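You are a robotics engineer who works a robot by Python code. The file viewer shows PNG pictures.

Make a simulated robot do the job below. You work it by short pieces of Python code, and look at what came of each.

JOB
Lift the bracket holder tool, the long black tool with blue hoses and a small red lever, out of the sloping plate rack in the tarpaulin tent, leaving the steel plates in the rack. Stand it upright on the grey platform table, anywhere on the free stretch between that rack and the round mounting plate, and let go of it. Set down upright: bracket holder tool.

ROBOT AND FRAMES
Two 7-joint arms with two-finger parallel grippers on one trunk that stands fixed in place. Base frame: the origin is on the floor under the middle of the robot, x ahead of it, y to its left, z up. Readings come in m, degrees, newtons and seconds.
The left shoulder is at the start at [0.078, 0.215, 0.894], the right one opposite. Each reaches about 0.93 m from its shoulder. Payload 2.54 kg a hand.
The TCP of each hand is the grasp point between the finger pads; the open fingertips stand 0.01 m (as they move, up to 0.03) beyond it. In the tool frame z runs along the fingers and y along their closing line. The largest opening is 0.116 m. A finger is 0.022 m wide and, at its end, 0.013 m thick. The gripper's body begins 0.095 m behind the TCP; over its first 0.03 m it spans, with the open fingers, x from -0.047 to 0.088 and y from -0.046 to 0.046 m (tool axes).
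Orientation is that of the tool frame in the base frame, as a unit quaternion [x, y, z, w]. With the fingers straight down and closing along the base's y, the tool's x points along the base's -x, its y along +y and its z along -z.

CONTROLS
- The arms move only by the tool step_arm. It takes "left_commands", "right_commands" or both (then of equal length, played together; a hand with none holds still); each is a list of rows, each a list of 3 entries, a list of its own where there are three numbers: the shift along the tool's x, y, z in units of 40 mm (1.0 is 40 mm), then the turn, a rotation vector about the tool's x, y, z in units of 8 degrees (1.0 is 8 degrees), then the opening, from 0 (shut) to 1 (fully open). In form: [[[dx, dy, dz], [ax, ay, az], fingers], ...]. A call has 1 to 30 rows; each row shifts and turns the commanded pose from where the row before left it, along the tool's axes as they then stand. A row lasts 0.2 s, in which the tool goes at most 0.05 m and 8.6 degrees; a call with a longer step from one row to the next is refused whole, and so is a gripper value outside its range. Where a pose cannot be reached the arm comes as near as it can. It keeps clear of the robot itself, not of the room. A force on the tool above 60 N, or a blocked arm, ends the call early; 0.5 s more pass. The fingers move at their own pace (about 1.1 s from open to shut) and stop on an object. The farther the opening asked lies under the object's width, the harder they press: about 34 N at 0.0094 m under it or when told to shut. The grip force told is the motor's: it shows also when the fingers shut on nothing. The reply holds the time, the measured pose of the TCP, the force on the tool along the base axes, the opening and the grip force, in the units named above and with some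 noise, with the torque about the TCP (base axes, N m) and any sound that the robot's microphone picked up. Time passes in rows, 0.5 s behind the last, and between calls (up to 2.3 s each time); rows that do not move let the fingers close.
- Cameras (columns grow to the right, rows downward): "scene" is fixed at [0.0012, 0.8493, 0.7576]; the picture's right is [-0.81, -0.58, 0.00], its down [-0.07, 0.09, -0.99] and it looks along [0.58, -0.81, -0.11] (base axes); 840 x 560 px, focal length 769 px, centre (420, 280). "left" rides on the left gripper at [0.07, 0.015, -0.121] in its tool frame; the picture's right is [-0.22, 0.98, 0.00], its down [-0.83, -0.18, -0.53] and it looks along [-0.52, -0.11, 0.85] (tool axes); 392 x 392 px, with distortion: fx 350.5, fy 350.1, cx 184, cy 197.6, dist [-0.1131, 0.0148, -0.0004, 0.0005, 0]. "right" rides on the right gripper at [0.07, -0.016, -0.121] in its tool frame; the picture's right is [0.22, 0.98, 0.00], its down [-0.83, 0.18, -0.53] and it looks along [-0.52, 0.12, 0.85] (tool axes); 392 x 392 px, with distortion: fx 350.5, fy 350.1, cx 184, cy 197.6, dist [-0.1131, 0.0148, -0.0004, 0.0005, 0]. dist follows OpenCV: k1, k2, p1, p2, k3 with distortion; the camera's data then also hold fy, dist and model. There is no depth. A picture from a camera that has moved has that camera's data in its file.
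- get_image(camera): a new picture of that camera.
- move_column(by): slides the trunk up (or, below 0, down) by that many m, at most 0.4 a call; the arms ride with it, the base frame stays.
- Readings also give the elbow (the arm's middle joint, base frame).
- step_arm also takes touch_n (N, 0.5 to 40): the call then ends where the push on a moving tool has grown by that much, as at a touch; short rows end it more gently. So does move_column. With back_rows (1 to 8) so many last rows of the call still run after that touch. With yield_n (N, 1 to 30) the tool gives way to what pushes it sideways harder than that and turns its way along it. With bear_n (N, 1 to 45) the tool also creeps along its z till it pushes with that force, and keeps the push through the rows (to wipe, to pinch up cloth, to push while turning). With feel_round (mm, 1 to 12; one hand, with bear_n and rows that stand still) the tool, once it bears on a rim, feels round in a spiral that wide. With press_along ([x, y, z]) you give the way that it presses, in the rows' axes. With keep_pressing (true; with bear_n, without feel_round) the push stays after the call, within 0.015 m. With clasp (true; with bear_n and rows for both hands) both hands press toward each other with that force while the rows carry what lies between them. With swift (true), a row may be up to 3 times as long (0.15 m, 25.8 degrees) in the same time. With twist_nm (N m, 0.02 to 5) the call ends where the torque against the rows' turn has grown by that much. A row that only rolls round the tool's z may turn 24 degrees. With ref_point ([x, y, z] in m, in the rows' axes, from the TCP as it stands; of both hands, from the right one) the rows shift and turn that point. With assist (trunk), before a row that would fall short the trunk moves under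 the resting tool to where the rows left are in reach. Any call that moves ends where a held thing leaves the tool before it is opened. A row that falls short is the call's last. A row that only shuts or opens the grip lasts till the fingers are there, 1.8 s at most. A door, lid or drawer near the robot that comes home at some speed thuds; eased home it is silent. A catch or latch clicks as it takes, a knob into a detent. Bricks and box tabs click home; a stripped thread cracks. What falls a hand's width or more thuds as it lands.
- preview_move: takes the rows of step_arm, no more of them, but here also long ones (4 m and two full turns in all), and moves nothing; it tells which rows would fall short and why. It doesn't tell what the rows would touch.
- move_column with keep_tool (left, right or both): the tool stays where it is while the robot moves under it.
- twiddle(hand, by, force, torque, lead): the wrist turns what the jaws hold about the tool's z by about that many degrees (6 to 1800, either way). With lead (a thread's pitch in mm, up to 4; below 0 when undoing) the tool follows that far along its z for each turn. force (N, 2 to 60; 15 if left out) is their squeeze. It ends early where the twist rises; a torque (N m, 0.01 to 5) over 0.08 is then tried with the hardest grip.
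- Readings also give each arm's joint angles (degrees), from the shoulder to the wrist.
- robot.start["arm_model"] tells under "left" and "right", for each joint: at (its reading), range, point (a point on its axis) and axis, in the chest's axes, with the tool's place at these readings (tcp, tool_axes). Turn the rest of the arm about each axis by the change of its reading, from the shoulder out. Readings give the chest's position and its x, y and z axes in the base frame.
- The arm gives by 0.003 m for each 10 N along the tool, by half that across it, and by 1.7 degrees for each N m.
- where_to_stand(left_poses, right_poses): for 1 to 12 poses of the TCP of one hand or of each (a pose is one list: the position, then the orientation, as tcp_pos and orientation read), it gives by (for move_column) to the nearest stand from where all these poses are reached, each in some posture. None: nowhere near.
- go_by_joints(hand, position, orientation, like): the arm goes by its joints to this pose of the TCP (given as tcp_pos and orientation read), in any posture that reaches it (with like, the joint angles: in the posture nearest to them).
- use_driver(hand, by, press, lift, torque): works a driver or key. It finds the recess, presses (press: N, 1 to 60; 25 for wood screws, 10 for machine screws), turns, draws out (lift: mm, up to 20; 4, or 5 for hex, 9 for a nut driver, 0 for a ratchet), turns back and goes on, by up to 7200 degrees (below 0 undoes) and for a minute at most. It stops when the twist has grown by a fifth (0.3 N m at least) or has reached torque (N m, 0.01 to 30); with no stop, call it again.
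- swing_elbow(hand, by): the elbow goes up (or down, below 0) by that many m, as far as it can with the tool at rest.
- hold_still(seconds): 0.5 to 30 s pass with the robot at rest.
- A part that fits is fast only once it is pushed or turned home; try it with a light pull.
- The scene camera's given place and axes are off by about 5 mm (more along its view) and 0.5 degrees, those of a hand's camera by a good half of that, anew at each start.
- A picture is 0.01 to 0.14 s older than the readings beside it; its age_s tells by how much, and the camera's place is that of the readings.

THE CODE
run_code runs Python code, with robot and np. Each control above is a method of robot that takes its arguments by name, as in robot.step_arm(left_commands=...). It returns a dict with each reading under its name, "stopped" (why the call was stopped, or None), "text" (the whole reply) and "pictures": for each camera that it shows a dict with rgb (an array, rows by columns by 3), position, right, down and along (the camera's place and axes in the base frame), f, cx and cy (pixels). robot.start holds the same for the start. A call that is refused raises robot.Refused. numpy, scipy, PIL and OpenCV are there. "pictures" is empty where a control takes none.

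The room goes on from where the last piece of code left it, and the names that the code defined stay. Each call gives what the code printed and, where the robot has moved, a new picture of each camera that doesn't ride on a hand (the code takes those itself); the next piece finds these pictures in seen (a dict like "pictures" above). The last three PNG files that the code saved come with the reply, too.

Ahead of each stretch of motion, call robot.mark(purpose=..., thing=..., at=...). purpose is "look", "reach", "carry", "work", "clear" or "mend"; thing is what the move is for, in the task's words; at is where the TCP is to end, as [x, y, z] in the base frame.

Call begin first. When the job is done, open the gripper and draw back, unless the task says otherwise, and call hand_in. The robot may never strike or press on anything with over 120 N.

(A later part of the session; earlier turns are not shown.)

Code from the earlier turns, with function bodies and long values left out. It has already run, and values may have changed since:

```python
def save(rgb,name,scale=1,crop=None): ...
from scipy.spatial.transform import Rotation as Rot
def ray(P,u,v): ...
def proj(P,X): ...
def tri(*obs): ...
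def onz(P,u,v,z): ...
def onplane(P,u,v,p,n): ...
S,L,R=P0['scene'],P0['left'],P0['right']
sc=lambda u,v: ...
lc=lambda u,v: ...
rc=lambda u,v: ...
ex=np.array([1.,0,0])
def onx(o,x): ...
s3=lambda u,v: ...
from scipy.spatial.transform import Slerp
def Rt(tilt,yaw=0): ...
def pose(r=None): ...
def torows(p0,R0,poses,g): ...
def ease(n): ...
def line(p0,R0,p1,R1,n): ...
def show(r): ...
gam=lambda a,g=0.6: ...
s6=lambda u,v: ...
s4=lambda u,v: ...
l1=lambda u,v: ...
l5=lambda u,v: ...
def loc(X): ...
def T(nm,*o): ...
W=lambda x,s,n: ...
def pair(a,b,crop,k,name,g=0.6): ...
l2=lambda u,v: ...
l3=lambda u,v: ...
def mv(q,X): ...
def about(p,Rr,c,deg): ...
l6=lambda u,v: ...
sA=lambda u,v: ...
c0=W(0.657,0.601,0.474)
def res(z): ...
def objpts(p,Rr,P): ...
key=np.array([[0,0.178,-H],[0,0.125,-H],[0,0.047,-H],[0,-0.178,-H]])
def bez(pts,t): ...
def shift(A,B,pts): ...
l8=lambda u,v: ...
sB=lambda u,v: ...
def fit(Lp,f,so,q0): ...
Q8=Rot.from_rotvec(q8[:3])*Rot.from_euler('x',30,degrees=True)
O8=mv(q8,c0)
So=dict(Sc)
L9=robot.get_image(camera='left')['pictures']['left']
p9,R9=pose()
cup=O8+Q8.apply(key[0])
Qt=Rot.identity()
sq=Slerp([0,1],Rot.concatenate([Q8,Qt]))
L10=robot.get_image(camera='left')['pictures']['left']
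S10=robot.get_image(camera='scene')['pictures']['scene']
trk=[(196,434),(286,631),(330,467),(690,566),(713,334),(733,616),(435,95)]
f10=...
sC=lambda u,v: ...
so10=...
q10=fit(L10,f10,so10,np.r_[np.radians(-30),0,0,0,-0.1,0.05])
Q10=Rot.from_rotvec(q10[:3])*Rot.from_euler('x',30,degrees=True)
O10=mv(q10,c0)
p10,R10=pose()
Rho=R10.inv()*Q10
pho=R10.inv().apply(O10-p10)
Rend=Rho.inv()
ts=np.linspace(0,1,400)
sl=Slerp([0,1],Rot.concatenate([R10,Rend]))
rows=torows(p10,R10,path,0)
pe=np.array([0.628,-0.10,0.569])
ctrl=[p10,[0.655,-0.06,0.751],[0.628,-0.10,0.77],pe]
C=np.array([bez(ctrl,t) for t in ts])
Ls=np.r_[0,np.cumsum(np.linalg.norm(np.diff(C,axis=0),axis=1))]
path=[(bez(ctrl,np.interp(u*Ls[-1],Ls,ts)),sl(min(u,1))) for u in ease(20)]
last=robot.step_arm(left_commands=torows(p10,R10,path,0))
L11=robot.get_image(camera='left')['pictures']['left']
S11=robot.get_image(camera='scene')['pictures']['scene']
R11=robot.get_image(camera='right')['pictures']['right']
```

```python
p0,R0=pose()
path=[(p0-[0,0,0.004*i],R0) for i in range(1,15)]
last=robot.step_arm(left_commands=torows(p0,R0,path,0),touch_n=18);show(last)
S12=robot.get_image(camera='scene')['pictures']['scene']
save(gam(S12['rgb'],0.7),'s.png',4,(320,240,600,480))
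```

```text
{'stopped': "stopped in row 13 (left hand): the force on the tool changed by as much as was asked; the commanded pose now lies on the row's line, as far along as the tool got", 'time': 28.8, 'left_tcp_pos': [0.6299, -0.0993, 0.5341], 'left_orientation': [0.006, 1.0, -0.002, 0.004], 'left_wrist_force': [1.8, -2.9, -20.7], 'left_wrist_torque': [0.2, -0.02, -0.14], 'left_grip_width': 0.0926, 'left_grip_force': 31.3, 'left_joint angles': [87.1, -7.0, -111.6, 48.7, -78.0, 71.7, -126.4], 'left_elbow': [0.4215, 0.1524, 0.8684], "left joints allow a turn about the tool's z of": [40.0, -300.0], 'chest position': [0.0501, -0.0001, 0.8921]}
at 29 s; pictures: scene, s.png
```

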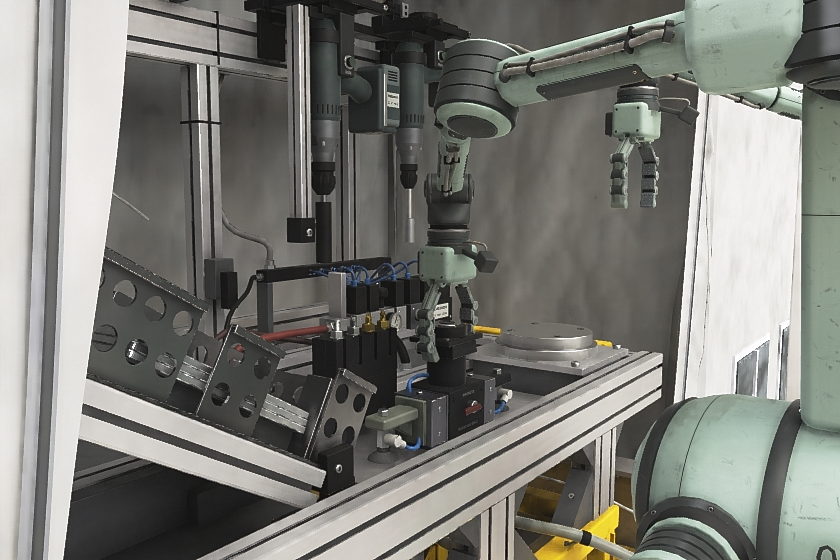

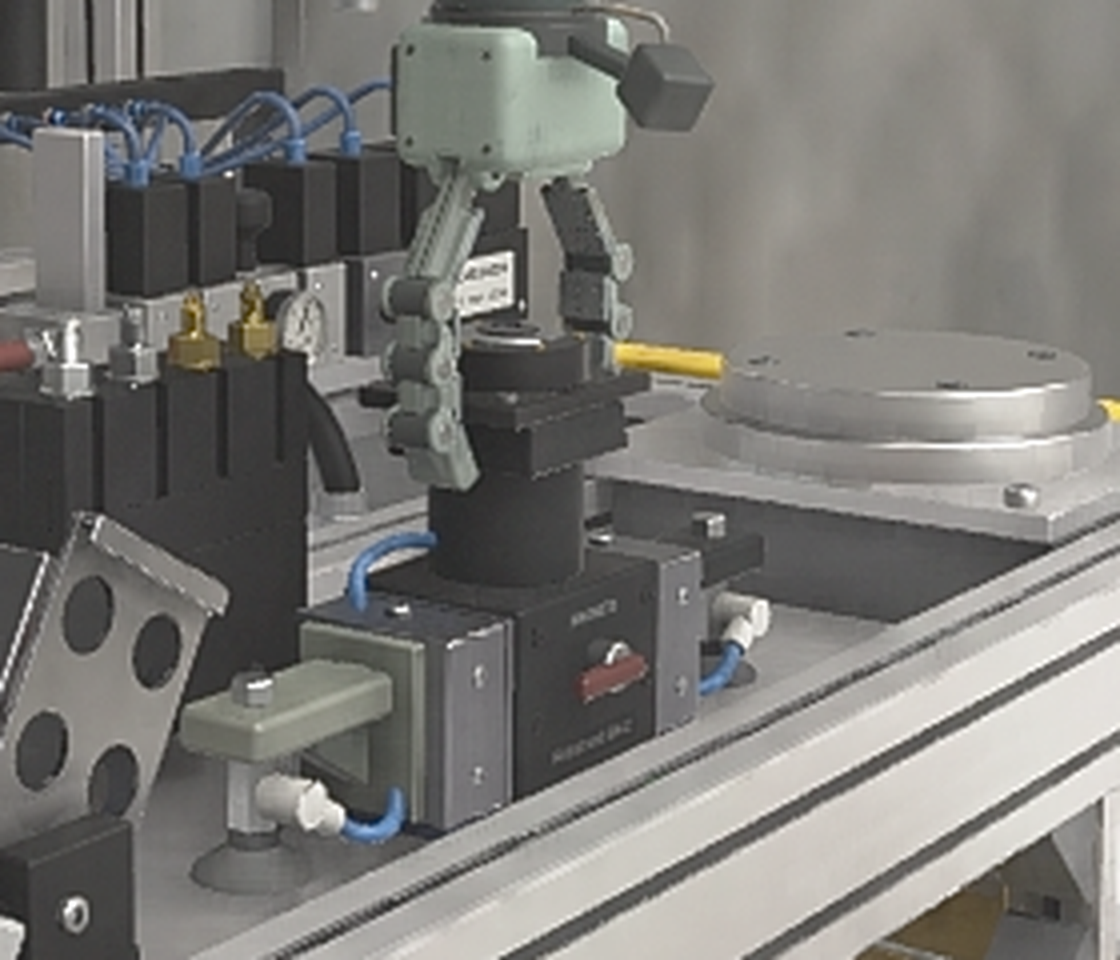

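```python
last=robot.step_arm(left_commands=[[[0,0,0.1],[0,0,0],0]]*2);show(last)
p0,R0=pose()
if abs(p0[2]-0.5341)<0.004 and last['left_wrist_force'][2]>-18:
    robot.mark(purpose="clear",thing="bracket holder tool",at=[0.625,-0.09,0.66])
    last=robot.step_arm(left_commands=[[[0,0,0],[0,0,0],1]]);show(last)
L13=robot.get_image(camera='left')['pictures']['left']
S13=robot.get_image(camera='scene')['pictures']['scene']
save(gam(L13['rgb'],0.7),'l.png',2)
save(gam(S13['rgb'],0.7),'s.png',4,(320,240,600,480))
```

```text
{'stopped': None, 'time': 29.4, 'left_tcp_pos': [0.631, -0.101, 0.5331], 'left_orientation': [0.007, 1.0, -0.003, 0.003], 'left_wrist_force': [-0.8, 0.9, -9.1], 'left_wrist_torque': [0.4, 0.23, 0.15], 'left_grip_width': 0.0926, 'left_grip_force': 31.6, 'left_joint angles': [86.8, -7.4, -111.5, 47.7, -77.9, 71.9, -127.0], 'left_elbow': [0.4213, 0.1523, 0.8674], "left joints allow a turn about the tool's z of": [40.0, -310.0], 'chest position': [0.0485, 0.0008, 0.8927]}
{'stopped': None, 'time': 32.8, 'left_tcp_pos': [0.6309, -0.1, 0.5317], 'left_orientation': [0.007, 1.0, -0.003, 0.003], 'left_wrist_force': [0.0, -0.3, -0.3], 'left_mean force': [-0.87, 0.22, -4.43], 'left_wrist_torque': [-0.02, -0.03, 0.02], 'left_grip_width': 0.1161, 'left_grip_force': 0.1, 'left_joint angles': [86.5, -7.5, -111.5, 47.5, -78.0, 71.9, -127.1], 'left_elbow': [0.4213, 0.151, 0.8646], "left joints allow a turn about the tool's z of": [40.0, -310.0], 'chest position': [0.0467, -0.0004, 0.8926]}
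at 33 s; pictures: scene, l.png, s.png
```

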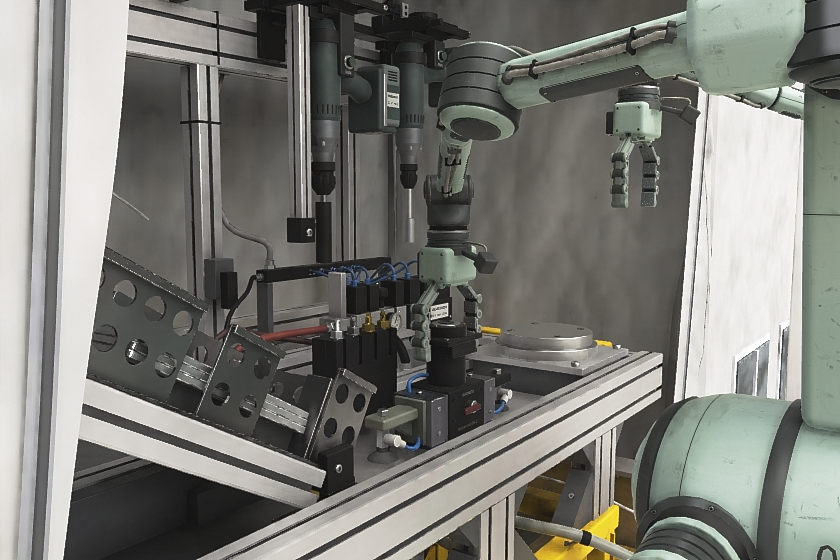

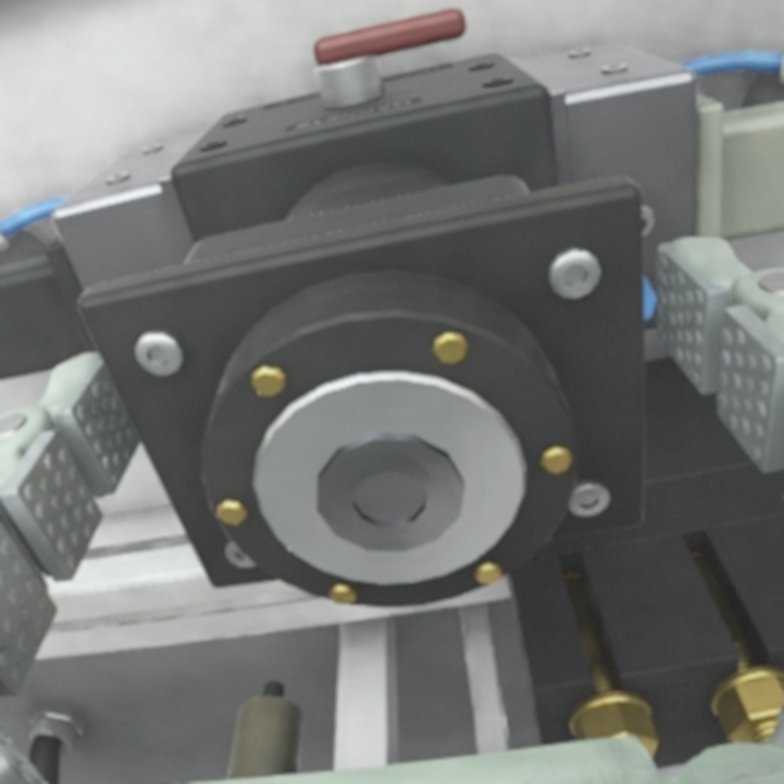

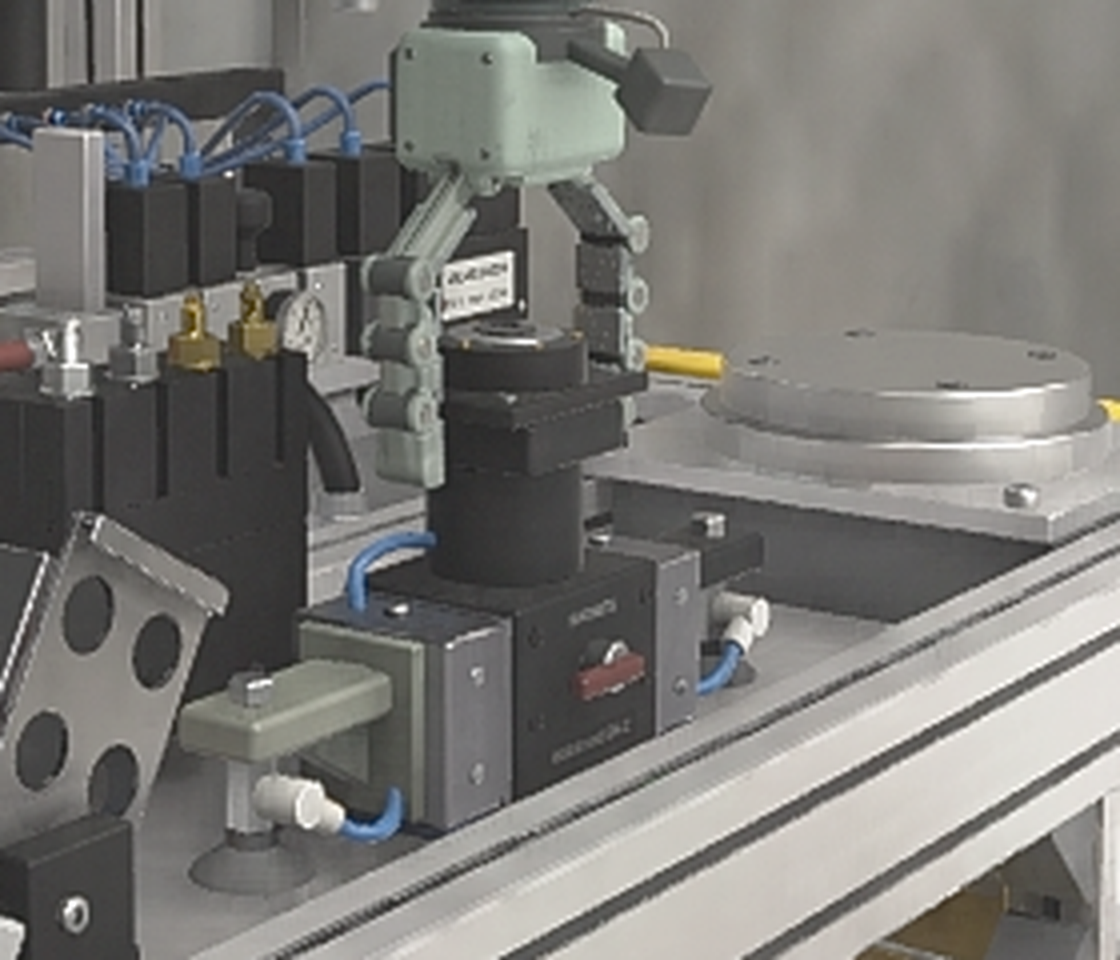

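```python
p0,R0=pose();pu=p0+[0,0,0.15]
robot.mark(purpose="clear",thing="bracket holder tool",at=pu.round(3).tolist())
last=robot.step_arm(left_commands=torows(p0,R0,line(p0,R0,pu,R0,8),1));show(last)
L14=robot.get_image(camera='left')['pictures']['left']
S14=robot.get_image(camera='scene')['pictures']['scene']
save(gam(L14['rgb'],0.8),'l.png',2.5)
pair(S['rgb'],S14['rgb'],(85,280,385,490),3,'a.png')
```

```text
{'stopped': None, 'time': 34.9, 'left_tcp_pos': [0.6297, -0.0995, 0.6747], 'left_orientation': [0.007, 1.0, -0.003, 0.003], 'left_wrist_force': [0.4, -1.2, 0.0], 'left_wrist_torque': [0.02, 0.03, -0.03], 'left_grip_width': 0.1161, 'left_grip_force': 0.0, 'left_joint angles': [99.1, -4.1, -104.7, 53.8, -73.5, 82.9, -125.1], 'left_elbow': [0.4213, 0.1707, 0.9414], "left joints allow a turn about the tool's z of": [40.0, -310.0], 'chest position': [0.0467, -0.0004, 0.8926]}
at 35 s; pictures: scene, l.png, a.png
```

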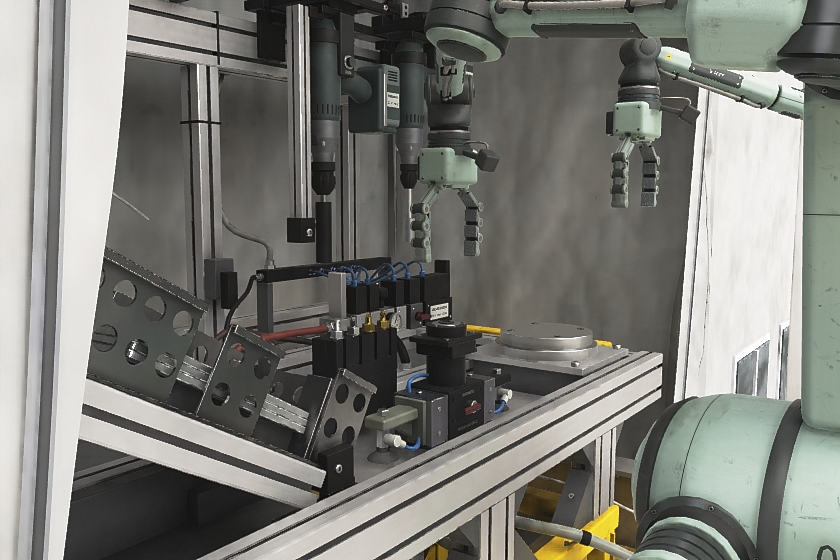

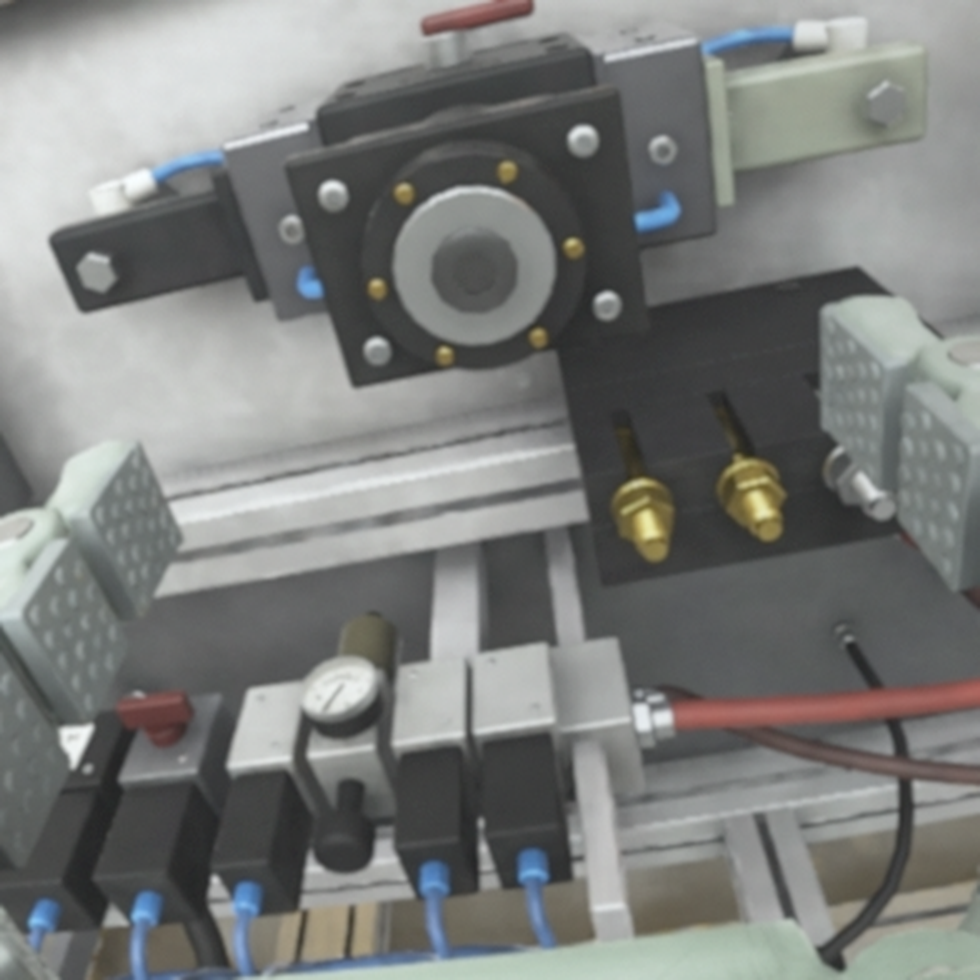

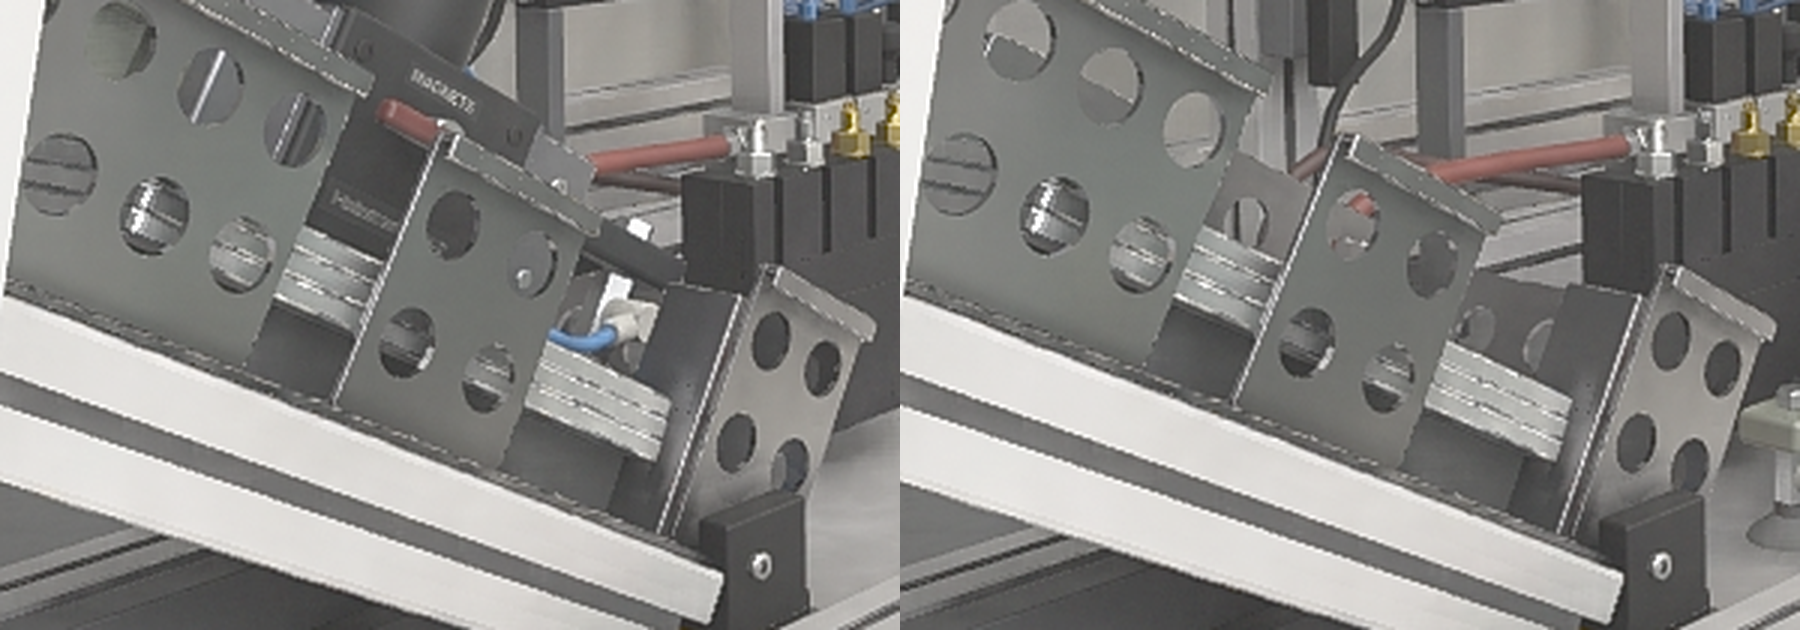

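Request:
hand_in()

```text
Handed in.
```

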